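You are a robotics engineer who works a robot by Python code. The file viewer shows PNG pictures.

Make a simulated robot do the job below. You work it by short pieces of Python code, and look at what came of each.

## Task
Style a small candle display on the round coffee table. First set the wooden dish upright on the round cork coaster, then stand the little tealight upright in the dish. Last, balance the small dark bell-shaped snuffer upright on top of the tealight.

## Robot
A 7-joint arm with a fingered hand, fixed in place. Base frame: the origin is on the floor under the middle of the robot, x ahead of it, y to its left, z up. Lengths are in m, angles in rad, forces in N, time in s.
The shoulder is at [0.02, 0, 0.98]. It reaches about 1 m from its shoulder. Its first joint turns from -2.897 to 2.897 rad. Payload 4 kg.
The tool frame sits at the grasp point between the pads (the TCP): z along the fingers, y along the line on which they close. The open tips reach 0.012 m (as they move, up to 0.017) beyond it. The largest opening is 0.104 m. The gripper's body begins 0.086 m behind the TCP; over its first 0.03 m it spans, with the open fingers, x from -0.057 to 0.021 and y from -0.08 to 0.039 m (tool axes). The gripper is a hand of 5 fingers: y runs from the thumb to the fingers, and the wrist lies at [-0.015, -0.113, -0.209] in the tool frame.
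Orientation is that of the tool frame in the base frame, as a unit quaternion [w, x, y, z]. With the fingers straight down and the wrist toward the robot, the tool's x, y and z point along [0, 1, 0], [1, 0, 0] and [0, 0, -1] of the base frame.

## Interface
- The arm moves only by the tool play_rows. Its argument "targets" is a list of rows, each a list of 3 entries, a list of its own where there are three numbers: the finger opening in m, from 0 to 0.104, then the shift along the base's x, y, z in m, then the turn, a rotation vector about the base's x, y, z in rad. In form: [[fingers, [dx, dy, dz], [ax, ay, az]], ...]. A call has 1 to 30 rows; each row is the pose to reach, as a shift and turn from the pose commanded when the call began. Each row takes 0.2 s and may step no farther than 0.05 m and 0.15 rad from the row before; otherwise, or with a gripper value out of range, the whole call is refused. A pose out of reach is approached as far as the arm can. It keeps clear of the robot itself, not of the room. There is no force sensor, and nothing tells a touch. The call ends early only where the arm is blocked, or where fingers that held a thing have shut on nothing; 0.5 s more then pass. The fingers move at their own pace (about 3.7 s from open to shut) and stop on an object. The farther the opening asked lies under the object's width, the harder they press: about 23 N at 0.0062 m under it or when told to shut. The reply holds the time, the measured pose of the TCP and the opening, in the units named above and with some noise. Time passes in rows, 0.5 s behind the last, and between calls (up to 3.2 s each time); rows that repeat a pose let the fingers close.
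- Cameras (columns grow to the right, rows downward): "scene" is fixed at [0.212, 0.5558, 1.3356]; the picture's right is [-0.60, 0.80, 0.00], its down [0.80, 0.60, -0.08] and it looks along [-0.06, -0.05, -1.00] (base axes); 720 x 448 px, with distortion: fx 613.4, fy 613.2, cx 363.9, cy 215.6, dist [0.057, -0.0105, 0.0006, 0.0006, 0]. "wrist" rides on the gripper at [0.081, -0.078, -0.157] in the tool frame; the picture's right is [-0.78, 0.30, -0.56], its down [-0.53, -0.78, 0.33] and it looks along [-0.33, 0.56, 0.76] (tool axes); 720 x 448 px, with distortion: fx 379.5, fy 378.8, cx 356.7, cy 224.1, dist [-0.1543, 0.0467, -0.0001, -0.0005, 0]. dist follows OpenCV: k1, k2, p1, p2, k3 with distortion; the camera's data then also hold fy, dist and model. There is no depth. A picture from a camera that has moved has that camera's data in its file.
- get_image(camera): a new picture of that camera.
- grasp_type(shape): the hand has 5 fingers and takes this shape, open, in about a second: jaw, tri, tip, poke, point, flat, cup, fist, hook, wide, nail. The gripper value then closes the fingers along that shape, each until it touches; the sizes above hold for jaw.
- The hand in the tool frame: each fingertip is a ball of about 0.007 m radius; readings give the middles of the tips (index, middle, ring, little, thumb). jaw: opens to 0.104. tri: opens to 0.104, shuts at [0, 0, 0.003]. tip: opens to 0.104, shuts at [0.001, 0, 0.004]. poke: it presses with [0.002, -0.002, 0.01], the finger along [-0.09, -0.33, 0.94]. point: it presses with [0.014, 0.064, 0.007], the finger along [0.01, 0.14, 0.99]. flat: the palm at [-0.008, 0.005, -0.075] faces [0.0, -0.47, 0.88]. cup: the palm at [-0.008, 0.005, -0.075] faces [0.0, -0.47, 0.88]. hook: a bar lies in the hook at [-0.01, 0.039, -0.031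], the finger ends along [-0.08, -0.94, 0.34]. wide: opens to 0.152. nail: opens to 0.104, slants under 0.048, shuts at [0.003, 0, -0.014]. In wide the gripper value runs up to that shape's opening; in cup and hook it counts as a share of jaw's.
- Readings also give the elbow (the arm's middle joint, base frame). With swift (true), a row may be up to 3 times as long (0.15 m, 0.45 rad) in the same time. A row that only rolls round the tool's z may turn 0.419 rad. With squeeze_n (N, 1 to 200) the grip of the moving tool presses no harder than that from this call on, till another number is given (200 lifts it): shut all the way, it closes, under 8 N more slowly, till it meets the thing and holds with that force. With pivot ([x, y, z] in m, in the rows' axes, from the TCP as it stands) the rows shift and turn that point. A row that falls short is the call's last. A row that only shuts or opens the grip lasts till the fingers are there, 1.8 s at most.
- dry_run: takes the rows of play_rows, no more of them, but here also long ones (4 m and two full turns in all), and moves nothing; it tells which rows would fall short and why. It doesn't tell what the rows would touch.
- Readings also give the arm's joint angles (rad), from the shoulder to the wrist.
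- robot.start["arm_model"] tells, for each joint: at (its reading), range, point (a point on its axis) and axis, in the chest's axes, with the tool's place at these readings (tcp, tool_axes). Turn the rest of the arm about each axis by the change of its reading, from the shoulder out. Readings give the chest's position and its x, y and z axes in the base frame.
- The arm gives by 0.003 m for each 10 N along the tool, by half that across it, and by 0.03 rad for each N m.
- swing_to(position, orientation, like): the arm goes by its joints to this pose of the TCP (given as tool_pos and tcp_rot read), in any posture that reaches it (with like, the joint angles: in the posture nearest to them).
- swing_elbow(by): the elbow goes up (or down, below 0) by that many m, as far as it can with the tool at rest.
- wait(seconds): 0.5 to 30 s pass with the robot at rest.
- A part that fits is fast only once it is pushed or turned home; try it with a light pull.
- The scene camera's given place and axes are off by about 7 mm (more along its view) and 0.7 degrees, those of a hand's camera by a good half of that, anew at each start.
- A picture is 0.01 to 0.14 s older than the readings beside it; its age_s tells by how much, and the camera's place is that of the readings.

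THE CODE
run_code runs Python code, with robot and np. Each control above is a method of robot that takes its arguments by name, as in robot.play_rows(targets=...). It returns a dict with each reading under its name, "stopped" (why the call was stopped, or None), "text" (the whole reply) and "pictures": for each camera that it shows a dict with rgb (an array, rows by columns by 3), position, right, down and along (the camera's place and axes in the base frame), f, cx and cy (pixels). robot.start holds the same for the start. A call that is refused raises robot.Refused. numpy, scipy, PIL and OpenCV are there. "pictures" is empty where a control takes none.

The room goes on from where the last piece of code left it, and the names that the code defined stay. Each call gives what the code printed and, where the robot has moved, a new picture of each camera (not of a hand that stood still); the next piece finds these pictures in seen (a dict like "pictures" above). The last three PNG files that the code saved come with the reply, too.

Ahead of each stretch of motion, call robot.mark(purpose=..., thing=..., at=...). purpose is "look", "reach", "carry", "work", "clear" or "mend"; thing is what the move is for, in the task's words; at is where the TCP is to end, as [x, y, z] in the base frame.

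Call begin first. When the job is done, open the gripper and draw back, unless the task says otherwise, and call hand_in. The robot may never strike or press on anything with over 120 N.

Request:
begin()

```text
The code runs in /workdir/runs/start0.
time: 0.0
tool_pos: [0.2777, 0.4545, 0.6552]
tcp_rot: [0.0, 0.707, 0.707, 0.0]
opening: 0.1038
shape: jaw
fingertips: [[0.0061, 0.0582, 0.0022], [-0.0114, 0.0595, 0.0045], [-0.0283, 0.0587, 0.0006], [-0.0431, 0.0573, -0.0192], [-0.0001, -0.0583, 0.0021]]
joint angles: [-1.782, 1.084, -0.681, 1.784, -0.173, 0.298, 1.611]
elbow: [-0.0529, 0.325, 1.1572]
chest position: [-0.0002, 0.0004, 0.9801]
chest axes: [[1.0, 0.0, 0.0], [0.0, 1.0, 0.0], [0.0, 0.0, 1.0]]
at 0 s; pictures: scene, wrist
```

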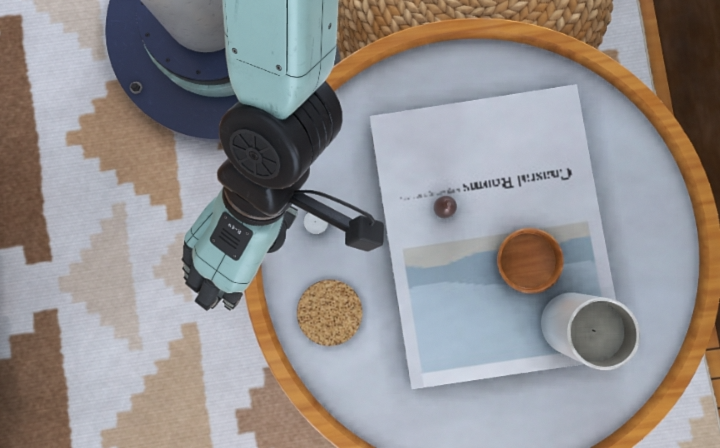

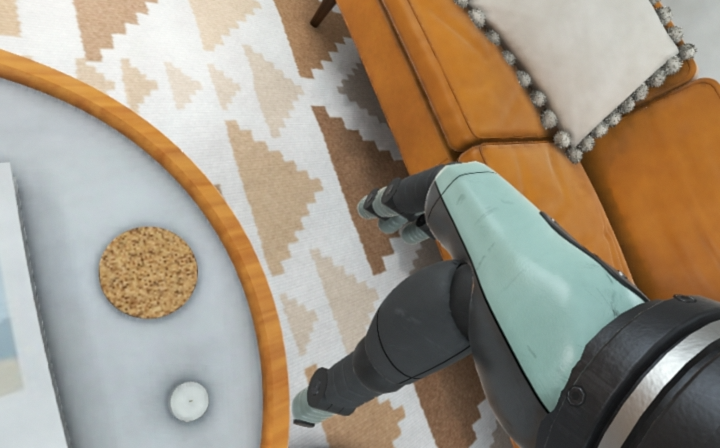

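```python
import cv2, json
from PIL import Image
s=robot.start
print(s.keys())
for k,v in s.items():
    if k not in('pictures',): print(k,v)
for c,p in s['pictures'].items():
    print(c,{k:v for k,v in p.items() if k!='rgb'})
def crop(p,x0,y0,x1,y1,sc,name):
    im=p['rgb'] if isinstance(p,dict) else p
    Image.fromarray(cv2.resize(np.ascontiguousarray(im[y0:y1,x0:x1]),None,fx=sc,fy=sc,interpolation=cv2.INTER_CUBIC)).save(name)
crop(s['pictures']['scene'],410,170,660,380,5,'a.png')
crop(s['pictures']['scene'],270,190,400,360,6,'b.png')
crop(s['pictures']['wrist'],80,210,260,440,5,'c.png')
```

```text
dict_keys(['stopped', 'text', 'time', 'tool_pos', 'tcp_rot', 'opening', 'shape', 'fingertips', 'joint angles', 'elbow', 'chest position', 'chest axes', 'pictures', 'arm_model'])
stopped None
text time: 0.0
tool_pos: [0.2777, 0.4545, 0.6552]
tcp_rot: [0.0, 0.707, 0.707, 0.0]
opening: 0.1038
shape: jaw
fingertips: [[0.0061, 0.0582, 0.0022], [-0.0114, 0.0595, 0.0045], [-0.0283, 0.0587, 0.0006], [-0.0431, 0.0573, -0.0192], [-0.0001, -0.0583, 0.0021]]
joint angles: [-1.782, 1.084, -0.681, 1.784, -0.173, 0.298, 1.611]
elbow: [-0.0529, 0.325, 1.1572]
chest position: [-0.0002, 0.0004, 0.9801]
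chest axes: [[1.0, 0.0, 0.0], [0.0, 1.0, 0.0], [0.0, 0.0, 1.0]]
time 0.0
tool_pos [0.2777, 0.4545, 0.6552]
tcp_rot [0.0, 0.707, 0.707, 0.0]
opening 0.1038
shape jaw
fingertips [[0.0061, 0.0582, 0.0022], [-0.0114, 0.0595, 0.0045], [-0.0283, 0.0587, 0.0006], [-0.0431, 0.0573, -0.0192], [-0.0001, -0.0583, 0.0021]]
joint angles [-1.782, 1.084, -0.681, 1.784, -0.173, 0.298, 1.611]
elbow [-0.0529, 0.325, 1.1572]
chest position [-0.0002, 0.0004, 0.9801]
chest axes [[1.0, 0.0, 0.0], [0.0, 1.0, 0.0], [0.0, 0.0, 1.0]]
arm_model {'at': [-1.78233, 1.08402, -0.68033, 1.78355, -0.17261, 0.29897, 1.61129], 'range': [[-2.86234, 2.86234], [-1.46608, 2.05949], [-2.56563, 2.56563], [0.03491, 2.6529], [-2.86234, 2.86234], [-2.00713, 2.00713], [-3.00197, 3.00197]], 'point': [[0.02, 0.0, -0.19], [0.02, 0.0, 0.0], [-0.0012, 0.0985, 0.0533], [-0.0505, 0.3284, 0.1777], [0.0183, 0.3642, 0.0841], [0.1645, 0.4402, -0.115], [0.2066, 0.4401, -0.1709]], 'axis': [[0.0, 0.0, -1.0], [-0.9777, -0.2099, 0.0], [-0.1855, 0.8642, 0.4677], [-0.8218, 0.1245, -0.556], [0.5657, 0.2941, -0.7704], [-0.798, -0.0402, -0.6013], [0.6018, -0.0001, -0.7986]], 'slides': [False, False, False, False, False, False, False], 'tcp': [0.2779, 0.4551, -0.3242], 'tool_axes': [[0.0002, 1.0, 0.0], [1.0, -0.0002, 0.0], [0.0, 0.0, -1.0]]}
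scene {'position': array([0.212 , 0.5558, 1.3356]), 'right': array([-0.5976,  0.8018,  0.    ]), 'down': array([ 0.7994,  0.5958, -0.0776]), 'along': array([-0.0622, -0.0464, -0.997 ]), 'f': 613.4, 'cx': 363.9, 'cy': 215.6, 'fy': 613.2, 'dist': array([ 0.057 , -0.0105,  0.0006,  0.0006,  0.    ]), 'model': 'radial', 'age_s': 0.067}
wrist {'position': array([0.2012, 0.5371, 0.812 ]), 'right': array([ 0.2968, -0.7767,  0.5556]), 'down': array([-0.7774, -0.5343, -0.3317]), 'along': array([ 0.5545, -0.3335, -0.7624]), 'f': 379.5, 'cx': 356.7, 'cy': 224.1, 'fy': 378.8, 'dist': array([-1.543e-01,  4.670e-02, -1.000e-04, -5.000e-04,  0.000e+00]), 'model': 'radial', 'age_s': 0.053}
at 0 s; pictures: a.png, b.png, c.png
```

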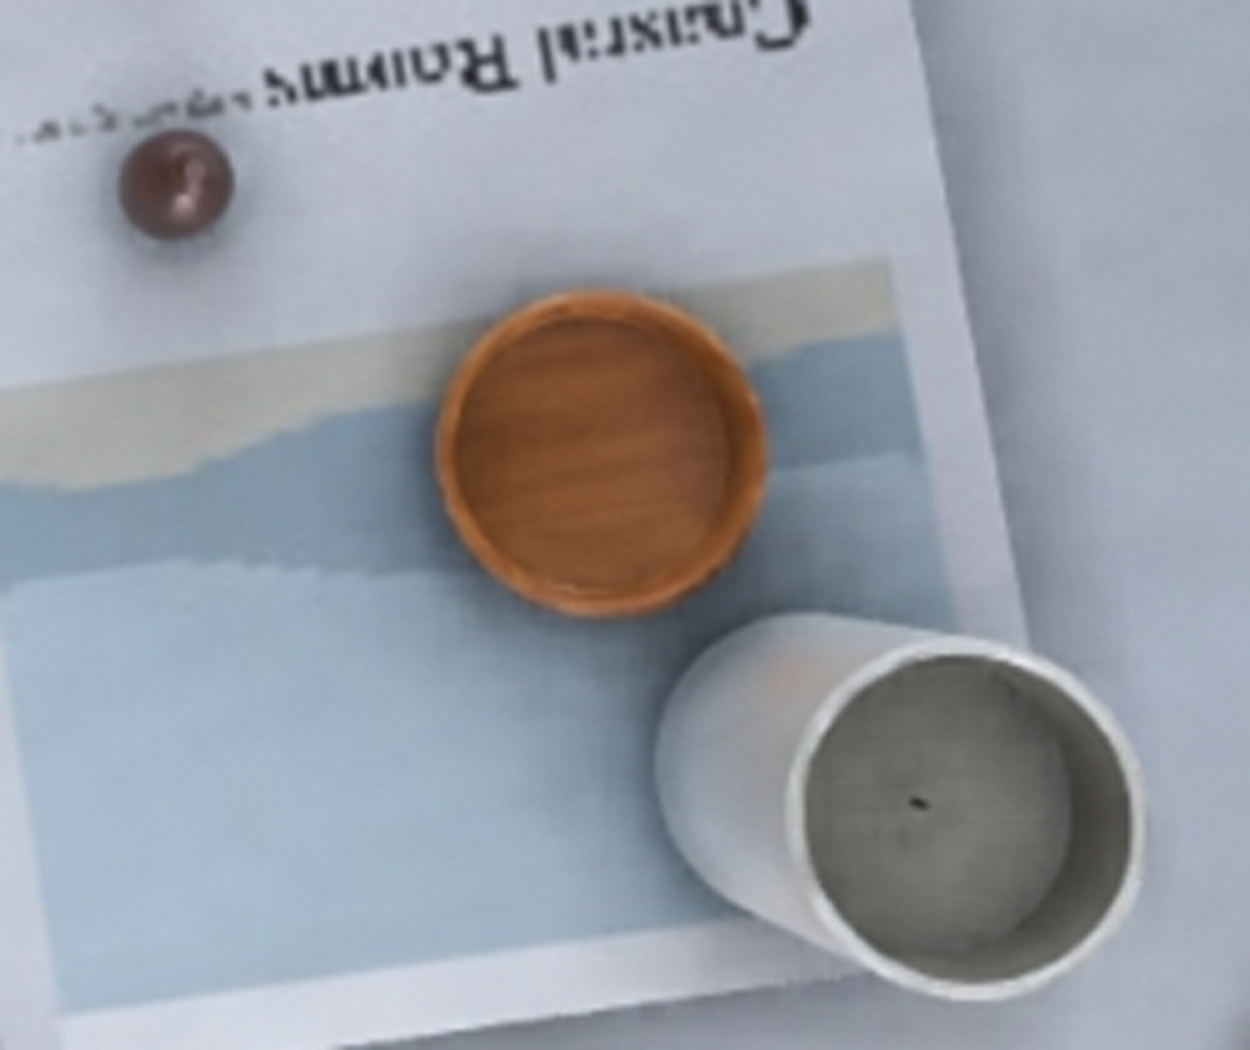

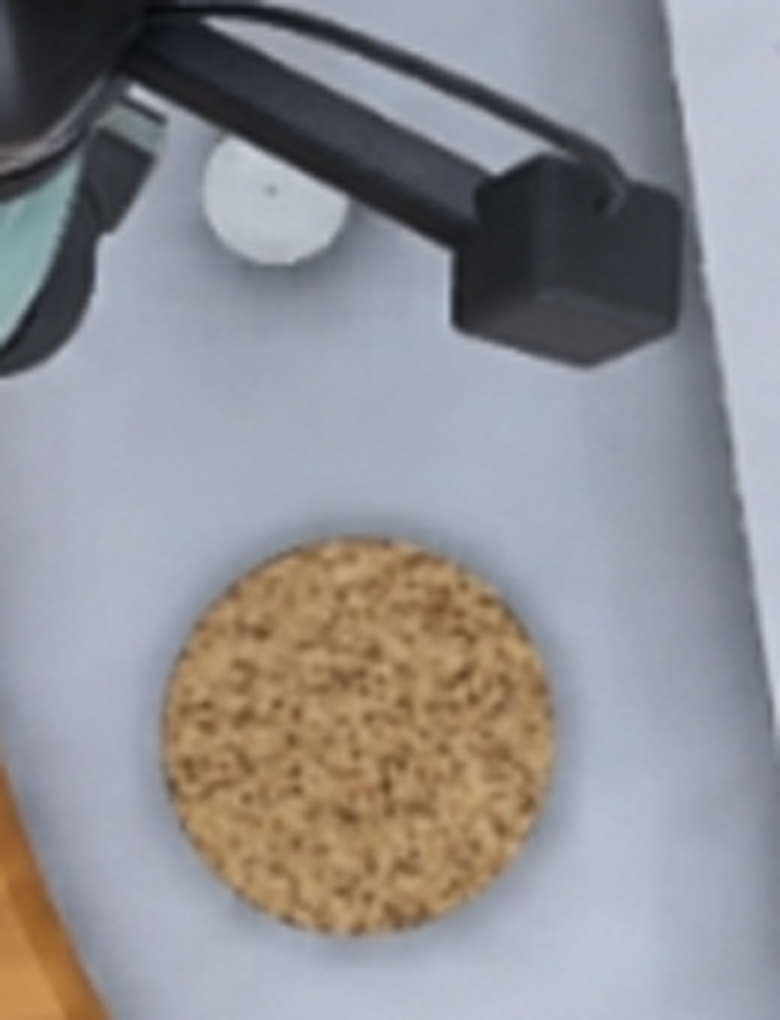

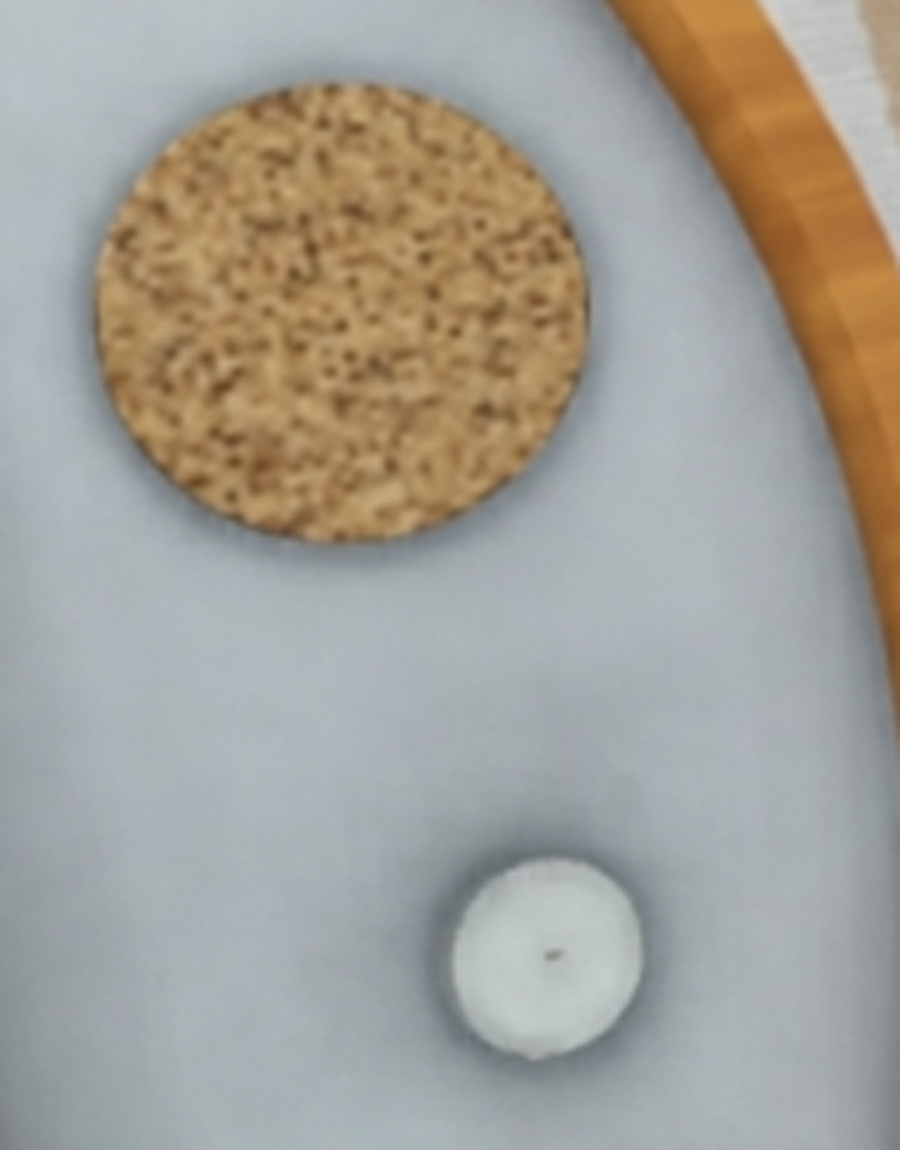

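```python
from scipy.spatial.transform import Rotation as Rot
from scipy.optimize import least_squares
def K(p): return np.array([[p['f'],0,p['cx']],[0,p['fy'],p['cy']],[0,0,1.]])
def Rc(p): return np.stack([p['right'],p['down'],p['along']],1)
def rays(p,uv):
    uv=np.array(uv,float).reshape(-1,1,2)
    n=cv2.undistortPointsIter(uv,K(p),np.array(p['dist']),None,None,(3,100,1e-10)).reshape(-1,2)
    d=np.c_[n,np.ones(len(n))]@Rc(p).T
    return d/np.linalg.norm(d,axis=1,keepdims=True)
def onz(p,uv,z):
    d=rays(p,uv); o=np.array(p['position'])
    return o+d*((z-o[2])/d[:,2:3])
def proj(p,P):
    P=np.array(P,float).reshape(-1,3)
    c=np.linalg.solve(Rc(p),(P-np.array(p['position'])).T).T
    return cv2.projectPoints(np.ascontiguousarray(c),np.zeros(3),np.zeros(3),K(p),np.array(p['dist']))[0].reshape(-1,2)
def tri(obs):
    A=np.zeros((3,3));b=np.zeros(3)
    for p,uv in obs:
        d=rays(p,uv)[0];M=np.eye(3)-np.outer(d,d);A+=M;b+=M@np.array(p['position'])
    X=np.linalg.solve(A,b)
    return X,[np.round(proj(p,X)[0]-np.array(uv),1) for p,uv in obs]
def circ(P):
    P=np.array(P)[:,:2];A=np.c_[2*P,np.ones(len(P))];x=np.linalg.lstsq(A,(P**2).sum(1),rcond=None)[0]
    r=np.sqrt(x[2]+x[0]**2+x[1]**2);return x[:2],r,np.std(np.linalg.norm(P-x[:2],axis=1))
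def un(pts,x0,y0,sc): return (np.array(pts,float)+.5)/sc-.5+[x0,y0]
S0=s['pictures']['scene'];W0=s['pictures']['wrist']
cS=un([(162,740),(555,735),(358,535),(358,937)],270,190,6)
cW=un([(96,315),(590,305),(345,82),(340,543)],80,210,5)
tS=un([(203,192),(275,266),(347,200),(222,143)],270,190,6)
tW=un([(452,965),(642,950),(555,857),(540,1058)],80,210,5)
for z in [.38,.40,.42,.44,.46,.48]:
    print(z,'coaster',circ(onz(S0,cS,z))[:2],circ(onz(W0,cW,z))[:2])
    print(z,'tea',circ(onz(S0,tS,z))[:2],circ(onz(W0,tW,z))[:2])
dS=un([(436,452),(768,452),(602,288),(602,618)],410,170,5)
nS=un([(119,185),(234,183),(177,128),(175,240)],410,170,5)
jS=un([(787,820),(1146,820),(960,637),(975,1001)],410,170,5)
for z in [.44,.46,.48,.5]:
    print(z,'dish',circ(onz(S0,dS,z))[:2],'snuf',circ(onz(S0,nS,z))[:2])
for z in [.54,.56,.58,.6]: print(z,'jar',circ(onz(S0,jS,z))[:2])
jb=un([(657,770),(700,665),(810,613),(700,868)],410,170,5)
for z in [.44,.46,.48]: print(z,'jarb',circ(onz(S0,jb,z))[:2])
```

```text
0.38 coaster (array([0.303789  , 0.55773715]), np.float64(0.05072957605449103)) (array([0.31103468, 0.55263701]), np.float64(0.05017460343363155))
0.38 tea (array([0.205334  , 0.45639619]), np.float64(0.018900549691653442)) (array([0.21153851, 0.45185411]), np.float64(0.01937700185419456))
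0.4 coaster (array([0.30186792, 0.5576966 ]), np.float64(0.04966784361299963)) (array([0.30594974, 0.5519177 ]), np.float64(0.04785170512651688))
0.4 tea (array([0.20547351, 0.45847664]), np.float64(0.018504975189950888)) (array([0.21105987, 0.45580068]), np.float64(0.018479918435018946))
0.42 coaster (array([0.29994685, 0.55765606]), np.float64(0.04860611117150237)) (array([0.3008648, 0.5511984]), np.float64(0.04552880681940324))
0.42 tea (array([0.20561303, 0.46055709]), np.float64(0.018109400688240063)) (array([0.21058124, 0.45974725]), np.float64(0.01758283501584337))
0.44 coaster (array([0.29802577, 0.55761552]), np.float64(0.04754437873000992)) (array([0.29577986, 0.55047909]), np.float64(0.043205908512290135))
0.44 tea (array([0.20575254, 0.46263754]), np.float64(0.017713826186528243)) (array([0.2101026 , 0.46369382]), np.float64(0.016685751596673664))
0.46 coaster (array([0.29610469, 0.55757497]), np.float64(0.04648264628852084)) (array([0.29069492, 0.54975978]), np.float64(0.04088301020517632))
0.46 tea (array([0.20589206, 0.46471799]), np.float64(0.01731825168482898)) (array([0.20962397, 0.46764039]), np.float64(0.015788668177486215))
0.48 coaster (array([0.29418362, 0.55753443]), np.float64(0.0454209138470268)) (array([0.28560999, 0.54904048]), np.float64(0.03856011189806885))
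0.48 tea (array([0.20603157, 0.46679843]), np.float64(0.016922677183109542)) (array([0.20914533, 0.47158696]), np.float64(0.014891584758323482))
0.44 dish (array([0.0641353 , 0.74561272]), np.float64(0.047697611551482444)) snuf (array([0.07438362, 0.60112351]), np.float64(0.016646964247758467))
0.46 dish (array([0.06743732, 0.74137394]), np.float64(0.04663245720686847)) snuf (array([0.07745679, 0.60011138]), np.float64(0.01627521426456421))
0.48 dish (array([0.07073935, 0.73713516]), np.float64(0.045567302862268344)) snuf (array([0.08052996, 0.59909924]), np.float64(0.015903464281362897))
0.5 dish (array([0.07404137, 0.73289637]), np.float64(0.04450214851766062)) snuf (array([0.08360312, 0.5980871 ]), np.float64(0.015531714298155808))
0.54 jar (array([0.10126069, 0.85095722]), np.float64(0.045119354957220595))
0.56 jar (array([0.10404448, 0.84353748]), np.float64(0.04398513286176735))
0.58 jar (array([0.10682828, 0.83611774]), np.float64(0.04285091076631444))
0.6 jar (array([0.10961207, 0.828698  ]), np.float64(0.04171668867085125))
0.44 jarb (array([0.10170315, 0.84633129]), np.float64(0.04401596128630073))
0.46 jarb (array([0.10416624, 0.83984332]), np.float64(0.04303302333885886))
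0.48 jarb (array([0.10662932, 0.83335535]), np.float64(0.04205008539142463))
at 0 s; pictures: none, as the robot has not moved
```

```python
R0=np.array([[0,1,0],[1,0,0],[0,0,-1.]])
cmdP=np.array([0.2778,0.4548,0.6555]);cmdR=R0.copy()
def Ryaw(a): return Rot.from_euler('z',a,degrees=True).as_matrix()@R0
def row(g,P,R): return [float(g),[float(x) for x in (np.array(P)-cmdP)],[float(x) for x in Rot.from_matrix(R@cmdR.T).as_rotvec()]]
for a in [-10,0,10,20,30]:
    r=robot.dry_run(targets=[row(.104,[.06,.745,.55],Ryaw(a)),row(.104,[.06,.755,.40],Ryaw(a)),row(.104,[.06,.755,.48],Ryaw(a)),row(.104,[.305,.555,.46],Ryaw(a)),row(.104,[.305,.555,.385],Ryaw(a))])
    print(a,r['text'])
```

```text
-10 would fall short: row 1, 2, 3, 4 (row 1: joint 4 at its end (1 is at the shoulder); short by 0.027 m and 0.017 rad; another posture of the arm reaches the last pose)
fingertips at the last pose, as now bent (base frame): [[0.363, 0.551, 0.382], [0.361, 0.534, 0.381], [0.358, 0.518, 0.385], [0.354, 0.503, 0.404], [0.247, 0.566, 0.383]]
0 would fall short: row 1, 2, 3, 4 (row 1: joint 4 at its end (1 is at the shoulder); short by 0.006 m and 0.0 rad; another posture of the arm reaches the last pose)
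fingertips at the last pose, as now bent (base frame): [[0.363, 0.561, 0.382], [0.364, 0.544, 0.381], [0.364, 0.527, 0.385], [0.362, 0.512, 0.404], [0.246, 0.555, 0.383]]
10 would fall short: row 2, 3 (row 2: joint 4 at its end (1 is at the shoulder); short by 0.112 m and 0.0 rad; another posture of the arm reaches the last pose)
fingertips at the last pose, as now bent (base frame): [[0.361, 0.571, 0.382], [0.365, 0.555, 0.381], [0.368, 0.538, 0.385], [0.369, 0.523, 0.404], [0.247, 0.545, 0.383]]
20 would fall short: row 2, 3 (row 2: joint 4 at its end (1 is at the shoulder); short by 0.072 m and 0.0 rad; another posture of the arm reaches the last pose)
fingertips at the last pose, as now bent (base frame): [[0.358, 0.581, 0.382], [0.364, 0.565, 0.381], [0.37, 0.549, 0.385], [0.373, 0.534, 0.404], [0.25, 0.535, 0.383]]
30 would fall short: row 2 (row 2: joint 4 at its end (1 is at the shoulder); short by 0.039 m and 0.0 rad; another posture of the arm reaches the last pose)
fingertips at the last pose, as now bent (base frame): [[0.352, 0.59, 0.382], [0.362, 0.575, 0.381], [0.37, 0.561, 0.385], [0.376, 0.547, 0.404], [0.254, 0.526, 0.383]]
at 0 s; pictures: scene, wrist
```

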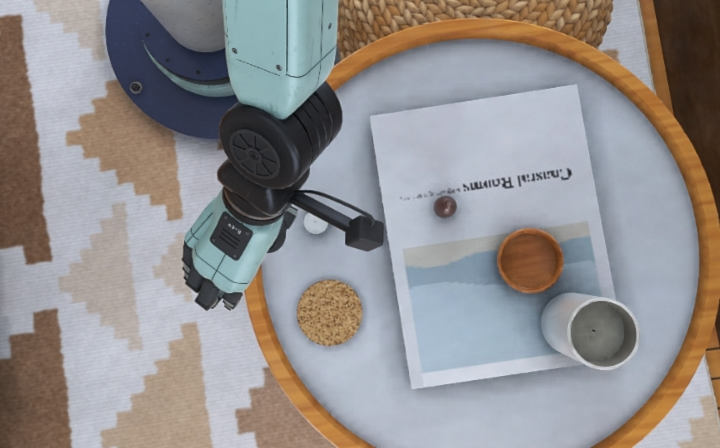

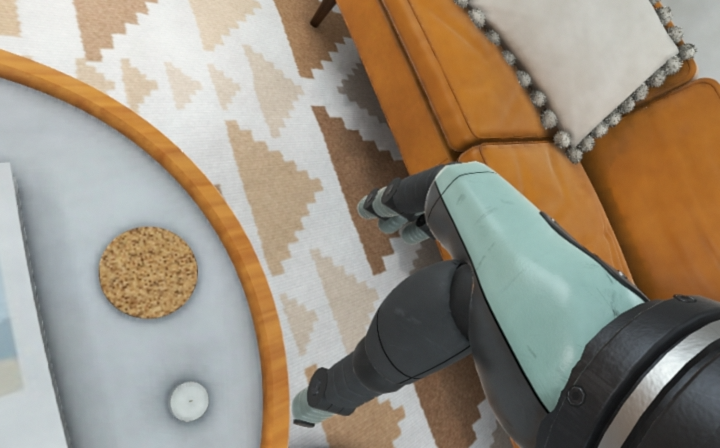

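```python
def Rt(a,lean=0,pitch=0):
    # lean>0: fingers point toward tool +x (wrist moves to -x side); pitch>0: fingers point toward tool +y
    return Ryaw(a)@Rot.from_euler('y',lean,degrees=True).as_matrix()@Rot.from_euler('x',-pitch,degrees=True).as_matrix()
def wd(P,R): return np.linalg.norm(np.array(P)+R@[-.015,-.113,-.209]-[.02,0,.98])
def q2R(q): return Rot.from_quat([q[1],q[2],q[3],q[0]]).as_matrix()
camT=R0.T@(W0['position']-np.array(s['tool_pos']));camR=R0.T@Rc(W0)
print(camT,camR)
def vcam(P,R):
    p=dict(W0);C=R@camR;p.update(position=np.array(P)+R@camT,right=C[:,0],down=C[:,1],along=C[:,2]);return p
for a,l in [(20,14),(20,17),(24,14),(25,15),(30,10),(30,13)]:
    print(a,l,wd([.06,.752,.41],Rt(a,l)))
obj=dict(dish=[.06,.75,.42],snuf=[.07,.602,.41],jar=[.098,.86,.515],jarb=[.098,.86,.40],coast=[.307,.555,.378],tea=[.208,.456,.39])
for P,R in [([.13,.65,.61],Rt(16,10)),([.10,.69,.58],Rt(21,12)),([.075,.72,.55],Rt(24,14)),([.07,.735,.48],Rt(24,14))]:
    c=vcam(P,R);print(P,{k:np.round(proj(c,v)[0]) for k,v in obj.items()})
R=Rt(24,14)
print(robot.dry_run(targets=[row(.104,[.075,.72,.55],R),row(.104,[.06,.752,.41],R),row(.104,[.07,.73,.48],R),row(.104,[.305,.555,.46],R),row(.104,[.305,.555,.385],R)])['text'])
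```

```text
[ 0.0826 -0.0765 -0.1568] [[-0.7767 -0.5343 -0.3335]
 [ 0.2968 -0.7774  0.5545]
 [-0.5556  0.3317  0.7624]]
20 14 0.7515082209827073
20 17 0.7447404388412596
24 14 0.7462574071705184
25 15 0.7428195479418638
30 10 0.7481537723880398
30 13 0.7414573251567197
[0.13, 0.65, 0.61] {'dish': array([131., 335.]), 'snuf': array([268., 437.]), 'jar': array([ 52., 162.]), 'jarb': array([ 83., 229.]), 'coast': array([409., 292.]), 'tea': array([438., 405.])}
[0.1, 0.69, 0.58] {'dish': array([201., 330.]), 'snuf': array([333., 445.]), 'jar': array([144., 147.]), 'jarb': array([154., 221.]), 'coast': array([468., 306.]), 'tea': array([498., 423.])}
[0.075, 0.72, 0.55] {'dish': array([259., 328.]), 'snuf': array([392., 454.]), 'jar': array([214., 134.]), 'jarb': array([209., 215.]), 'coast': array([521., 313.]), 'tea': array([554., 437.])}
[0.07, 0.735, 0.48] {'dish': array([296., 317.]), 'snuf': array([457., 470.]), 'jar': array([247.,  63.]), 'jarb': array([229., 182.]), 'coast': array([576., 303.]), 'tea': array([623., 443.])}
every row is in reach
fingertips at the last pose, as now bent (base frame): [[0.355, 0.585, 0.384], [0.363, 0.57, 0.379], [0.37, 0.555, 0.379], [0.376, 0.536, 0.393], [0.251, 0.532, 0.383]]
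at 0 s; pictures: scene, wrist
```

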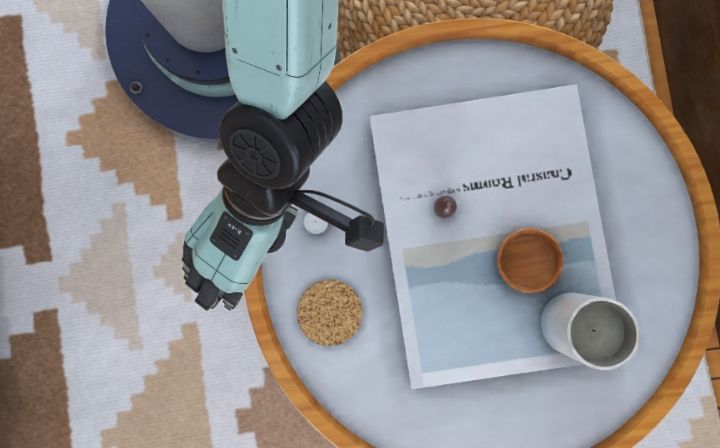

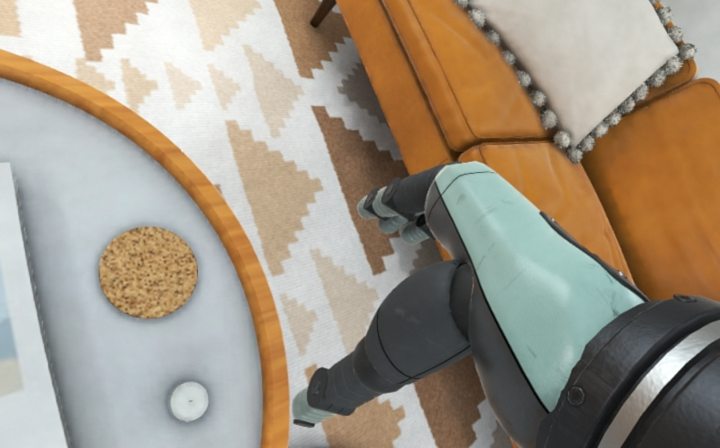

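```python
from scipy.interpolate import CubicSpline
from scipy.spatial.transform import Slerp
cmdG=.104
LOG=[]
def show(r): print({k:r[k] for k in ['stopped','time','tool_pos','tcp_rot','opening','fingertips','joint angles'] if k in r})
def plan(P,R=None,g=None,via=(),v=.16,w=.5,n=None):
    R=cmdR if R is None else R; g=cmdG if g is None else g
    C=np.array([cmdP,*via,P],float)   # Bezier control points
    def bez(t):
        Q=C.copy()
        while len(Q)>1: Q=Q[:-1]*(1-t)+Q[1:]*t
        return Q[0]
    ts=np.linspace(0,1,200);pts=np.array([bez(t) for t in ts])
    L=np.r_[0,np.cumsum(np.linalg.norm(np.diff(pts,axis=0),axis=1))]
    rv=Rot.from_matrix(R@cmdR.T).as_rotvec()
    if n is None: n=int(min(30,max(3,np.ceil(1.5*max(L[-1]/v,np.linalg.norm(rv)/w)/.2))))
    rows=[]
    for i in range(1,n+1):
        u=i/n;u=u*u*(3-2*u)
        p=bez(np.interp(u*L[-1],L,ts)) if L[-1]>1e-6 else C[-1]
        rows.append([float(g),[float(x) for x in p-cmdP],[float(x) for x in rv*u]])
    return rows,R,g
def go(P,R=None,g=None,via=(),v=.16,w=.5,n=None,**kw):
    global cmdP,cmdR,cmdG,last
    rows,R,g=plan(P,R,g,via,v,w,n)
    r=robot.play_rows(targets=rows,**kw)
    cmdP=np.array(P,float);cmdR=R.copy();cmdG=g;last=r;LOG.append(r);show(r)
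    print('err',np.round(np.array(r['tool_pos'])-cmdP,4),np.round(Rot.from_matrix(q2R(r['tcp_rot'])@cmdR.T).as_rotvec(),4))
    if r['stopped']: print(r['text'])
    return r
def snap(cam,n=6):
    ps=[robot.get_image(camera=cam)['pictures'][cam] for i in range(n)]
    p=dict(ps[-1]);p['rgb']=np.clip(np.mean([q['rgb'] for q in ps],0)+.5,0,255).astype(np.uint8)
    for k in['position','right','down','along']: p[k]=np.mean([q[k] for q in ps],0)
    p['cmdP']=cmdP.copy();p['cmdR']=cmdR.copy()
    return p
W0=snap('wrist');S0=snap('scene')
print(W0['position'],Rc(W0))
robot.mark(purpose='reach',thing='wooden dish',at=[.06,.752,.41])
r=robot.grasp_type(shape='wide');show(r)
go([.125,.635,.60],Rt(13,7),.124,v=.2)
W1=snap('wrist');S1=snap('scene')
```

```text
[0.2012 0.5371 0.812 ] [[ 0.2968 -0.7774  0.5545]
 [-0.7767 -0.5343 -0.3335]
 [ 0.5556 -0.3317 -0.7624]]
{'stopped': None, 'time': 0.9, 'tool_pos': [0.2778, 0.4545, 0.6552], 'tcp_rot': [0.0, 0.707, 0.707, 0.0], 'opening': 0.1476, 'fingertips': [[0.0064, 0.0818, -0.0138], [-0.0104, 0.0811, -0.011], [-0.0279, 0.0797, -0.0139], [-0.0445, 0.0747, -0.0339], [-0.0003, -0.0829, -0.0124]], 'joint angles': [-1.782, 1.084, -0.681, 1.784, -0.173, 0.298, 1.611]}
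{'stopped': None, 'time': 3.5, 'tool_pos': [0.1257, 0.6353, 0.6015], 'tcp_rot': [-0.048, 0.622, 0.781, 0.036], 'opening': 0.1235, 'fingertips': [[0.0062, 0.0681, -0.0035], [-0.011, 0.0689, -0.0022], [-0.0282, 0.0698, -0.0053], [-0.0428, 0.0665, -0.0264], [0.0003, -0.0697, -0.0043]], 'joint angles': [-1.951, 1.316, -0.623, 1.337, -0.108, 0.433, 1.716]}
err [0.0007 0.0003 0.0015] [-0.0029  0.0029 -0.001 ]
at 3 s; pictures: scene, wrist
```

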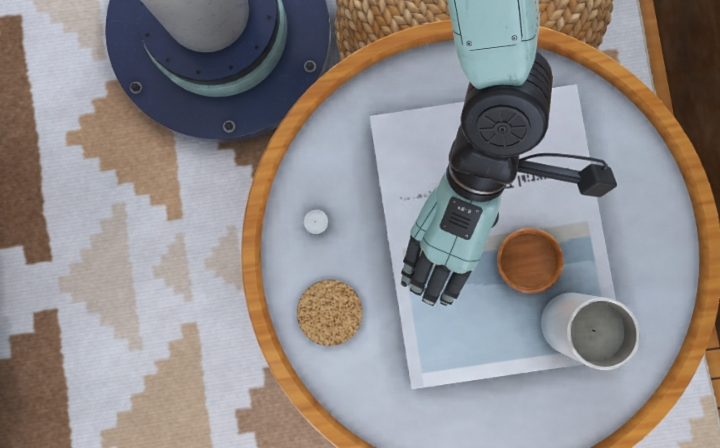

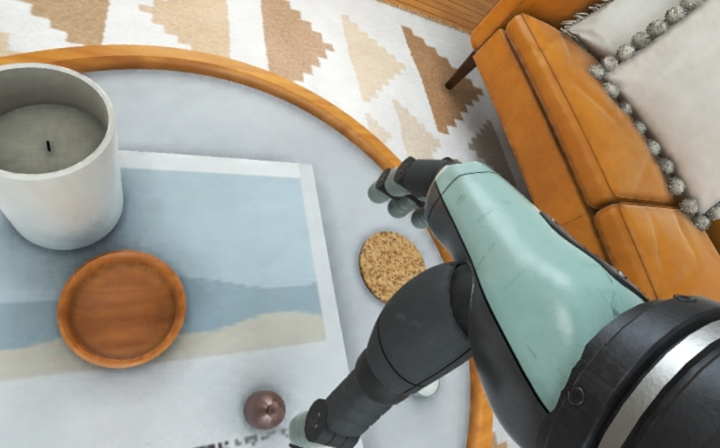

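```python
print(W1['position'],seen['wrist']['position'])
crop(W1,40,235,200,385,7,'a.png')
crop(W1,225,370,305,448,12,'b.png')
crop(W1,340,215,440,315,10,'c.png')
```

```text
[0.0368 0.6778 0.7674] [0.0368 0.6778 0.7674]
at 3 s; pictures: a.png, b.png, c.png
```

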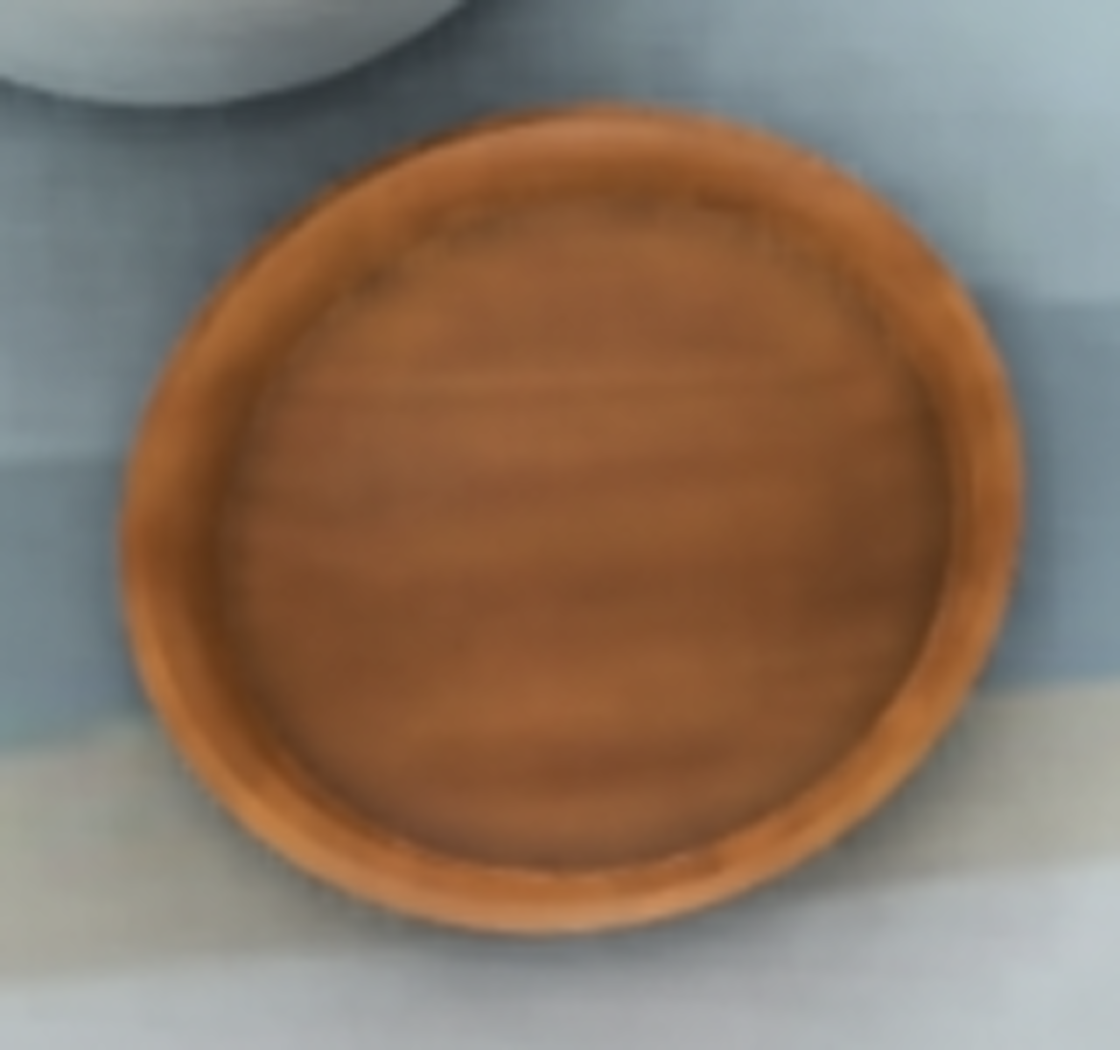

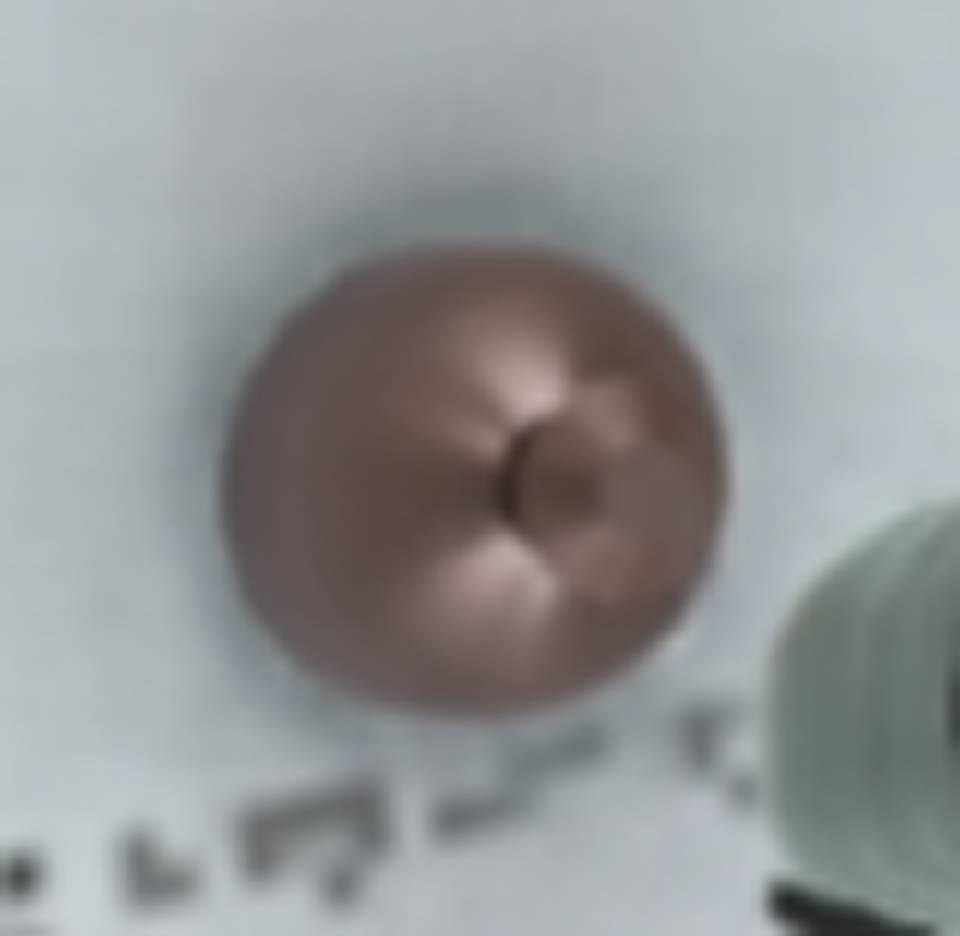

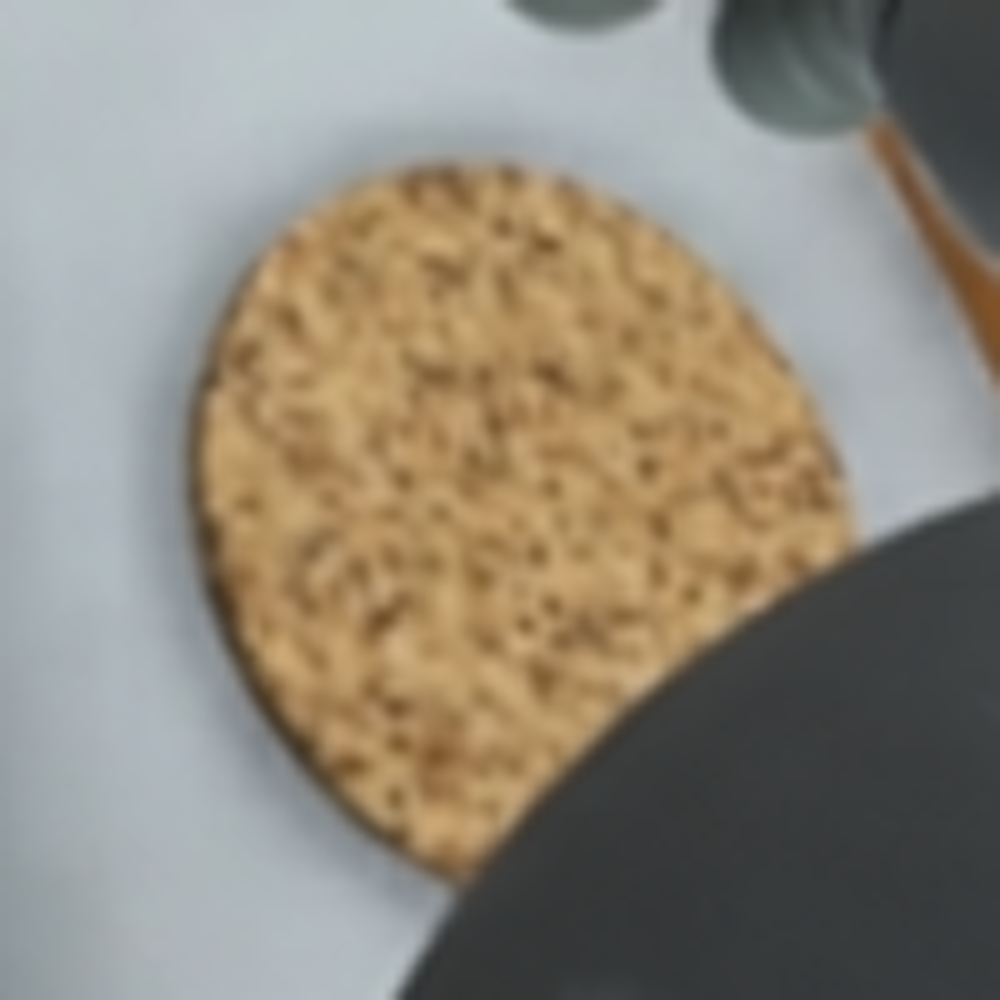

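```python
from scipy.ndimage import map_coordinates, gaussian_filter1d
def ring(c,r,z,n=72,a0=0,a1=360):
    t=np.radians(np.linspace(a0,a1,n,endpoint=False));return np.c_[c[0]+r*np.cos(t),c[1]+r*np.sin(t),np.full(n,z)]
def edges(p,pts,chan,w=3,sign=-1,thr=3,n=72):
    # fit an ellipse to pts, then refine along normals on the channel; sign=-1: channel falls outward
    e=cv2.fitEllipse(np.array(pts,np.float32));(cx,cy),(A,B),an=e;an=np.radians(an)
    t=np.linspace(0,2*np.pi,n,endpoint=False);M=np.array([[np.cos(an),-np.sin(an)],[np.sin(an),np.cos(an)]])
    P=np.c_[A/2*np.cos(t),B/2*np.sin(t)]@M.T+[cx,cy];N=np.c_[np.cos(t)/A,np.sin(t)/B]@M.T;N/=np.linalg.norm(N,axis=1,keepdims=True)
    im=p['rgb'].astype(float)@np.array(chan,float);out=[];ss=np.arange(-w,w+.01,.1)
    for q,nn in zip(P,N):
        L=q+ss[:,None]*nn
        if L[:,0].min()<0 or L[:,1].min()<0 or L[:,0].max()>719 or L[:,1].max()>447: continue
        v=map_coordinates(im,[L[:,1],L[:,0]],order=1);g=sign*gaussian_filter1d(v,5,order=1,mode='nearest')*10;i=g.argmax()
        if g[i]>thr and 3<i<len(ss)-4: out.append(L[i])
    return np.array(out)
RB=[1,0,-1]
E={}
E['coast','S0']=edges(S0,proj(S0,ring((.3038,.5577),.0507,.38)),RB,thr=10)
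E['coast','W0']=edges(W0,proj(W0,ring((.311,.5526),.0502,.38)),RB,thr=10)
e=edges(W1,un([(205,450),(270,260),(470,162),(700,265),(845,490),(240,640),(400,835)],340,215,10),RB,thr=10)
E['coast','W1']=e[~((e[:,0]>383)&(e[:,1]>266))]
E['dish','S0']=edges(S0,proj(S0,ring((.0641,.7456),.0477,.44)),RB,thr=10)
E['dish','W1']=edges(W1,un([(120,540),(250,255),(600,100),(900,215),(1025,480),(890,775),(540,937),(250,830)],40,235,7),RB,thr=10)
for z in [.36,.37,.38,.39,.40,.41,.42]:
    print(z,[ (k,np.round(circ(onz(globals()[k[1]],v,z))[0],4),round(circ(onz(globals()[k[1]],v,z))[1],4)) for k,v in E.items()])
crop(W1,270,140,370,360,5,'a.png');crop(W0,0,140,100,448,4,'b.png');crop(S0,380,230,460,400,7,'c.png')
```

```text
0.36 [(('coast', 'S0'), array([0.306 , 0.5577]), np.float64(0.0513)), (('coast', 'W0'), array([0.3159, 0.5539]), np.float64(0.0523)), (('coast', 'W1'), array([0.326, 0.546]), np.float64(0.0532)), (('dish', 'S0'), array([0.0509, 0.7625]), np.float64(0.0515)), (('dish', 'W1'), array([0.0816, 0.7566]), np.float64(0.0577))]
0.37 [(('coast', 'S0'), array([0.305 , 0.5577]), np.float64(0.0508)), (('coast', 'W0'), array([0.3133, 0.5535]), np.float64(0.0512)), (('coast', 'W1'), array([0.3189, 0.5492]), np.float64(0.0519)), (('dish', 'S0'), array([0.0525, 0.7604]), np.float64(0.051)), (('dish', 'W1'), array([0.0805, 0.7547]), np.float64(0.0563))]
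0.38 [(('coast', 'S0'), array([0.304 , 0.5576]), np.float64(0.0502)), (('coast', 'W0'), array([0.3108, 0.5532]), np.float64(0.05)), (('coast', 'W1'), array([0.3118, 0.5525]), np.float64(0.0506)), (('dish', 'S0'), array([0.0542, 0.7583]), np.float64(0.0505)), (('dish', 'W1'), array([0.0794, 0.7528]), np.float64(0.0549))]
0.39 [(('coast', 'S0'), array([0.3031, 0.5576]), np.float64(0.0497)), (('coast', 'W0'), array([0.3083, 0.5528]), np.float64(0.0488)), (('coast', 'W1'), array([0.3047, 0.5557]), np.float64(0.0493)), (('dish', 'S0'), array([0.0558, 0.7561]), np.float64(0.0499)), (('dish', 'W1'), array([0.0783, 0.7508]), np.float64(0.0534))]
0.4 [(('coast', 'S0'), array([0.3021, 0.5576]), np.float64(0.0492)), (('coast', 'W0'), array([0.3057, 0.5524]), np.float64(0.0477)), (('coast', 'W1'), array([0.2976, 0.5589]), np.float64(0.048)), (('dish', 'S0'), array([0.0575, 0.754 ]), np.float64(0.0494)), (('dish', 'W1'), array([0.0772, 0.7489]), np.float64(0.052))]
0.41 [(('coast', 'S0'), array([0.3011, 0.5576]), np.float64(0.0487)), (('coast', 'W0'), array([0.3032, 0.552 ]), np.float64(0.0465)), (('coast', 'W1'), array([0.2905, 0.5622]), np.float64(0.0467)), (('dish', 'S0'), array([0.0591, 0.7519]), np.float64(0.0489)), (('dish', 'W1'), array([0.0761, 0.747 ]), np.float64(0.0506))]
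0.42 [(('coast', 'S0'), array([0.3002, 0.5576]), np.float64(0.0481)), (('coast', 'W0'), array([0.3006, 0.5517]), np.float64(0.0454)), (('coast', 'W1'), array([0.2834, 0.5654]), np.float64(0.0454)), (('dish', 'S0'), array([0.0608, 0.7498]), np.float64(0.0484)), (('dish', 'W1'), array([0.075, 0.745]), np.float64(0.0492))]
at 3 s; pictures: a.png, b.png, c.png
```

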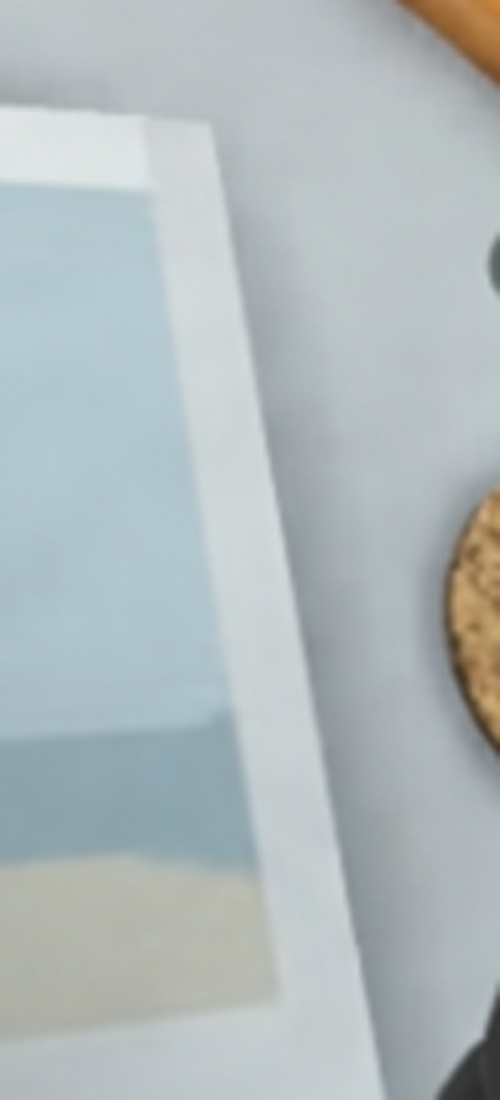

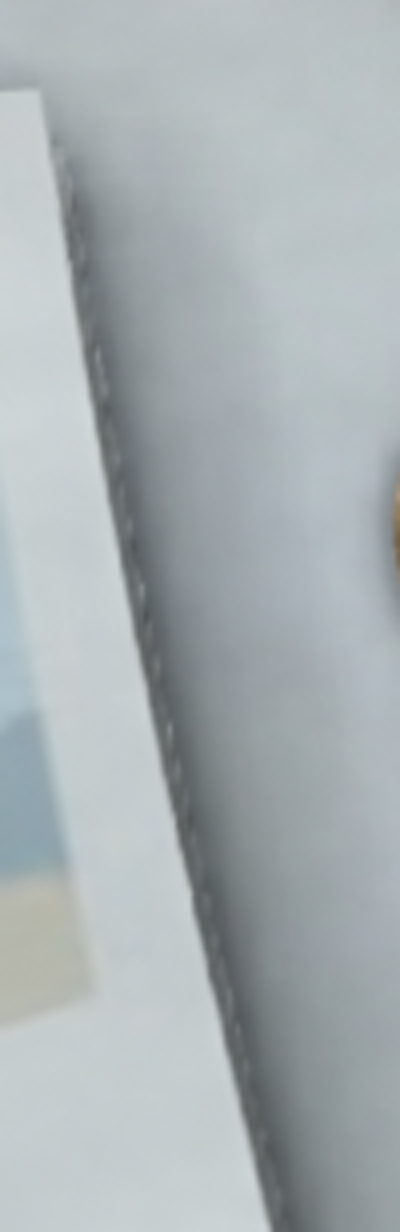

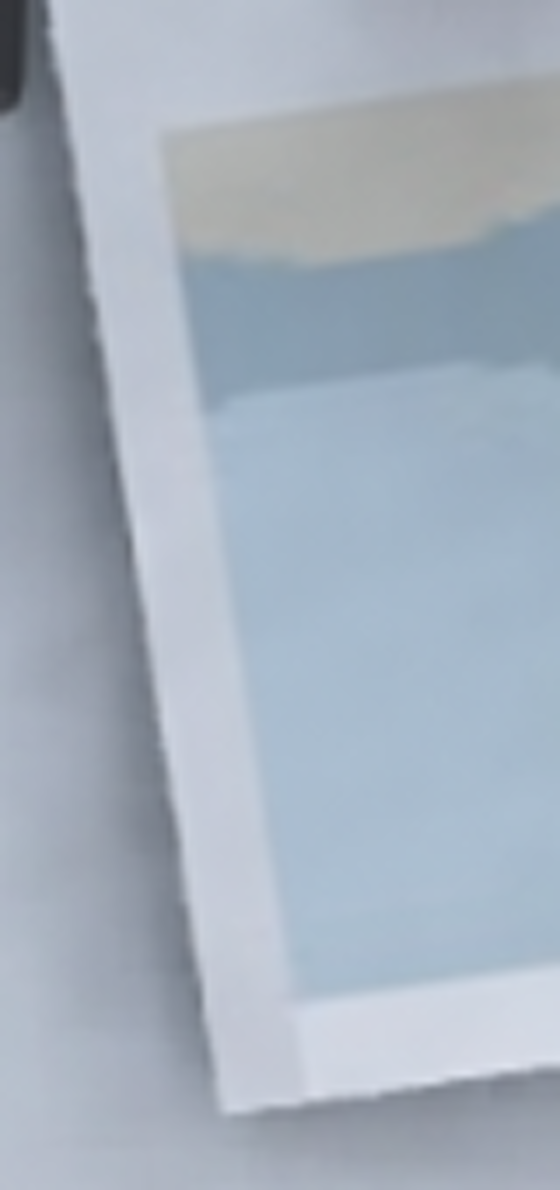

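```python
PT={}
PT['bc','W1'],PT['blue','W1'],PT['beige','W1']=un([(212,124),(158,192),(282,998)],270,140,5)
PT['bc','W0'],PT['beige','W0']=un([(40,90),(98,993)],0,140,4)
PT['bc','S0'],PT['blue','S0'],PT['beige','S0']=un([(221,1113),(293,1003),(160,130)],380,230,7)
for k in['bc','beige']:
    X,e=tri([(W0,PT[k,'W0']),(W1,PT[k,'W1'])]);print(k,X,e,onz(S0,PT[k,'S0'],X[2]))
def tips(r): return np.array(r['tool_pos'])+np.array(r['fingertips'])@q2R(r['tcp_rot']).T
def over(p,box,sc,name,balls=(),curves=(),pts=()):
    x0,y0,x1,y1=box
    im=cv2.resize(np.ascontiguousarray(p['rgb'][y0:y1,x0:x1]),None,fx=sc,fy=sc,interpolation=cv2.INTER_CUBIC)
    f=lambda uv:np.round((np.array(uv)-[x0,y0]+.5)*sc-.5).astype(np.int32)
    for b in balls:
        d=b-p['position'];d/=np.linalg.norm(d);u=np.cross(d,[1,0,0]);u/=np.linalg.norm(u);v=np.cross(d,u);t=np.linspace(0,6.283,30)[:,None]
        cv2.polylines(im,[f(proj(p,b+.007*(np.cos(t)*u+np.sin(t)*v)))],True,(255,0,0),1)
    for c in curves: cv2.polylines(im,[f(proj(p,c))],True,(0,255,0),1)
    for q in pts: cv2.circle(im,tuple(int(a) for a in f(q)),2,(255,255,0),-1)
    Image.fromarray(im).save(name)
r1=last
over(W1,(260,140,460,448),4,'a.png',tips(r1))
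over(W0,(260,140,460,448),4,'b.png',tips(s))
over(S1,(380,170,520,330),7,'c.png',tips(r1))
```

```text
bc [0.32504724 0.7152463  0.41051006] [array([-0.1, -0.3]), array([0. , 0.2])] [[0.31763687 0.72121153 0.41051006]]
beige [0.16835329 0.58490182 0.41138829] [array([-0.1, -0.2]), array([0. , 0.2])] [[0.15908791 0.58860354 0.41138829]]
at 3 s; pictures: a.png, b.png, c.png
```

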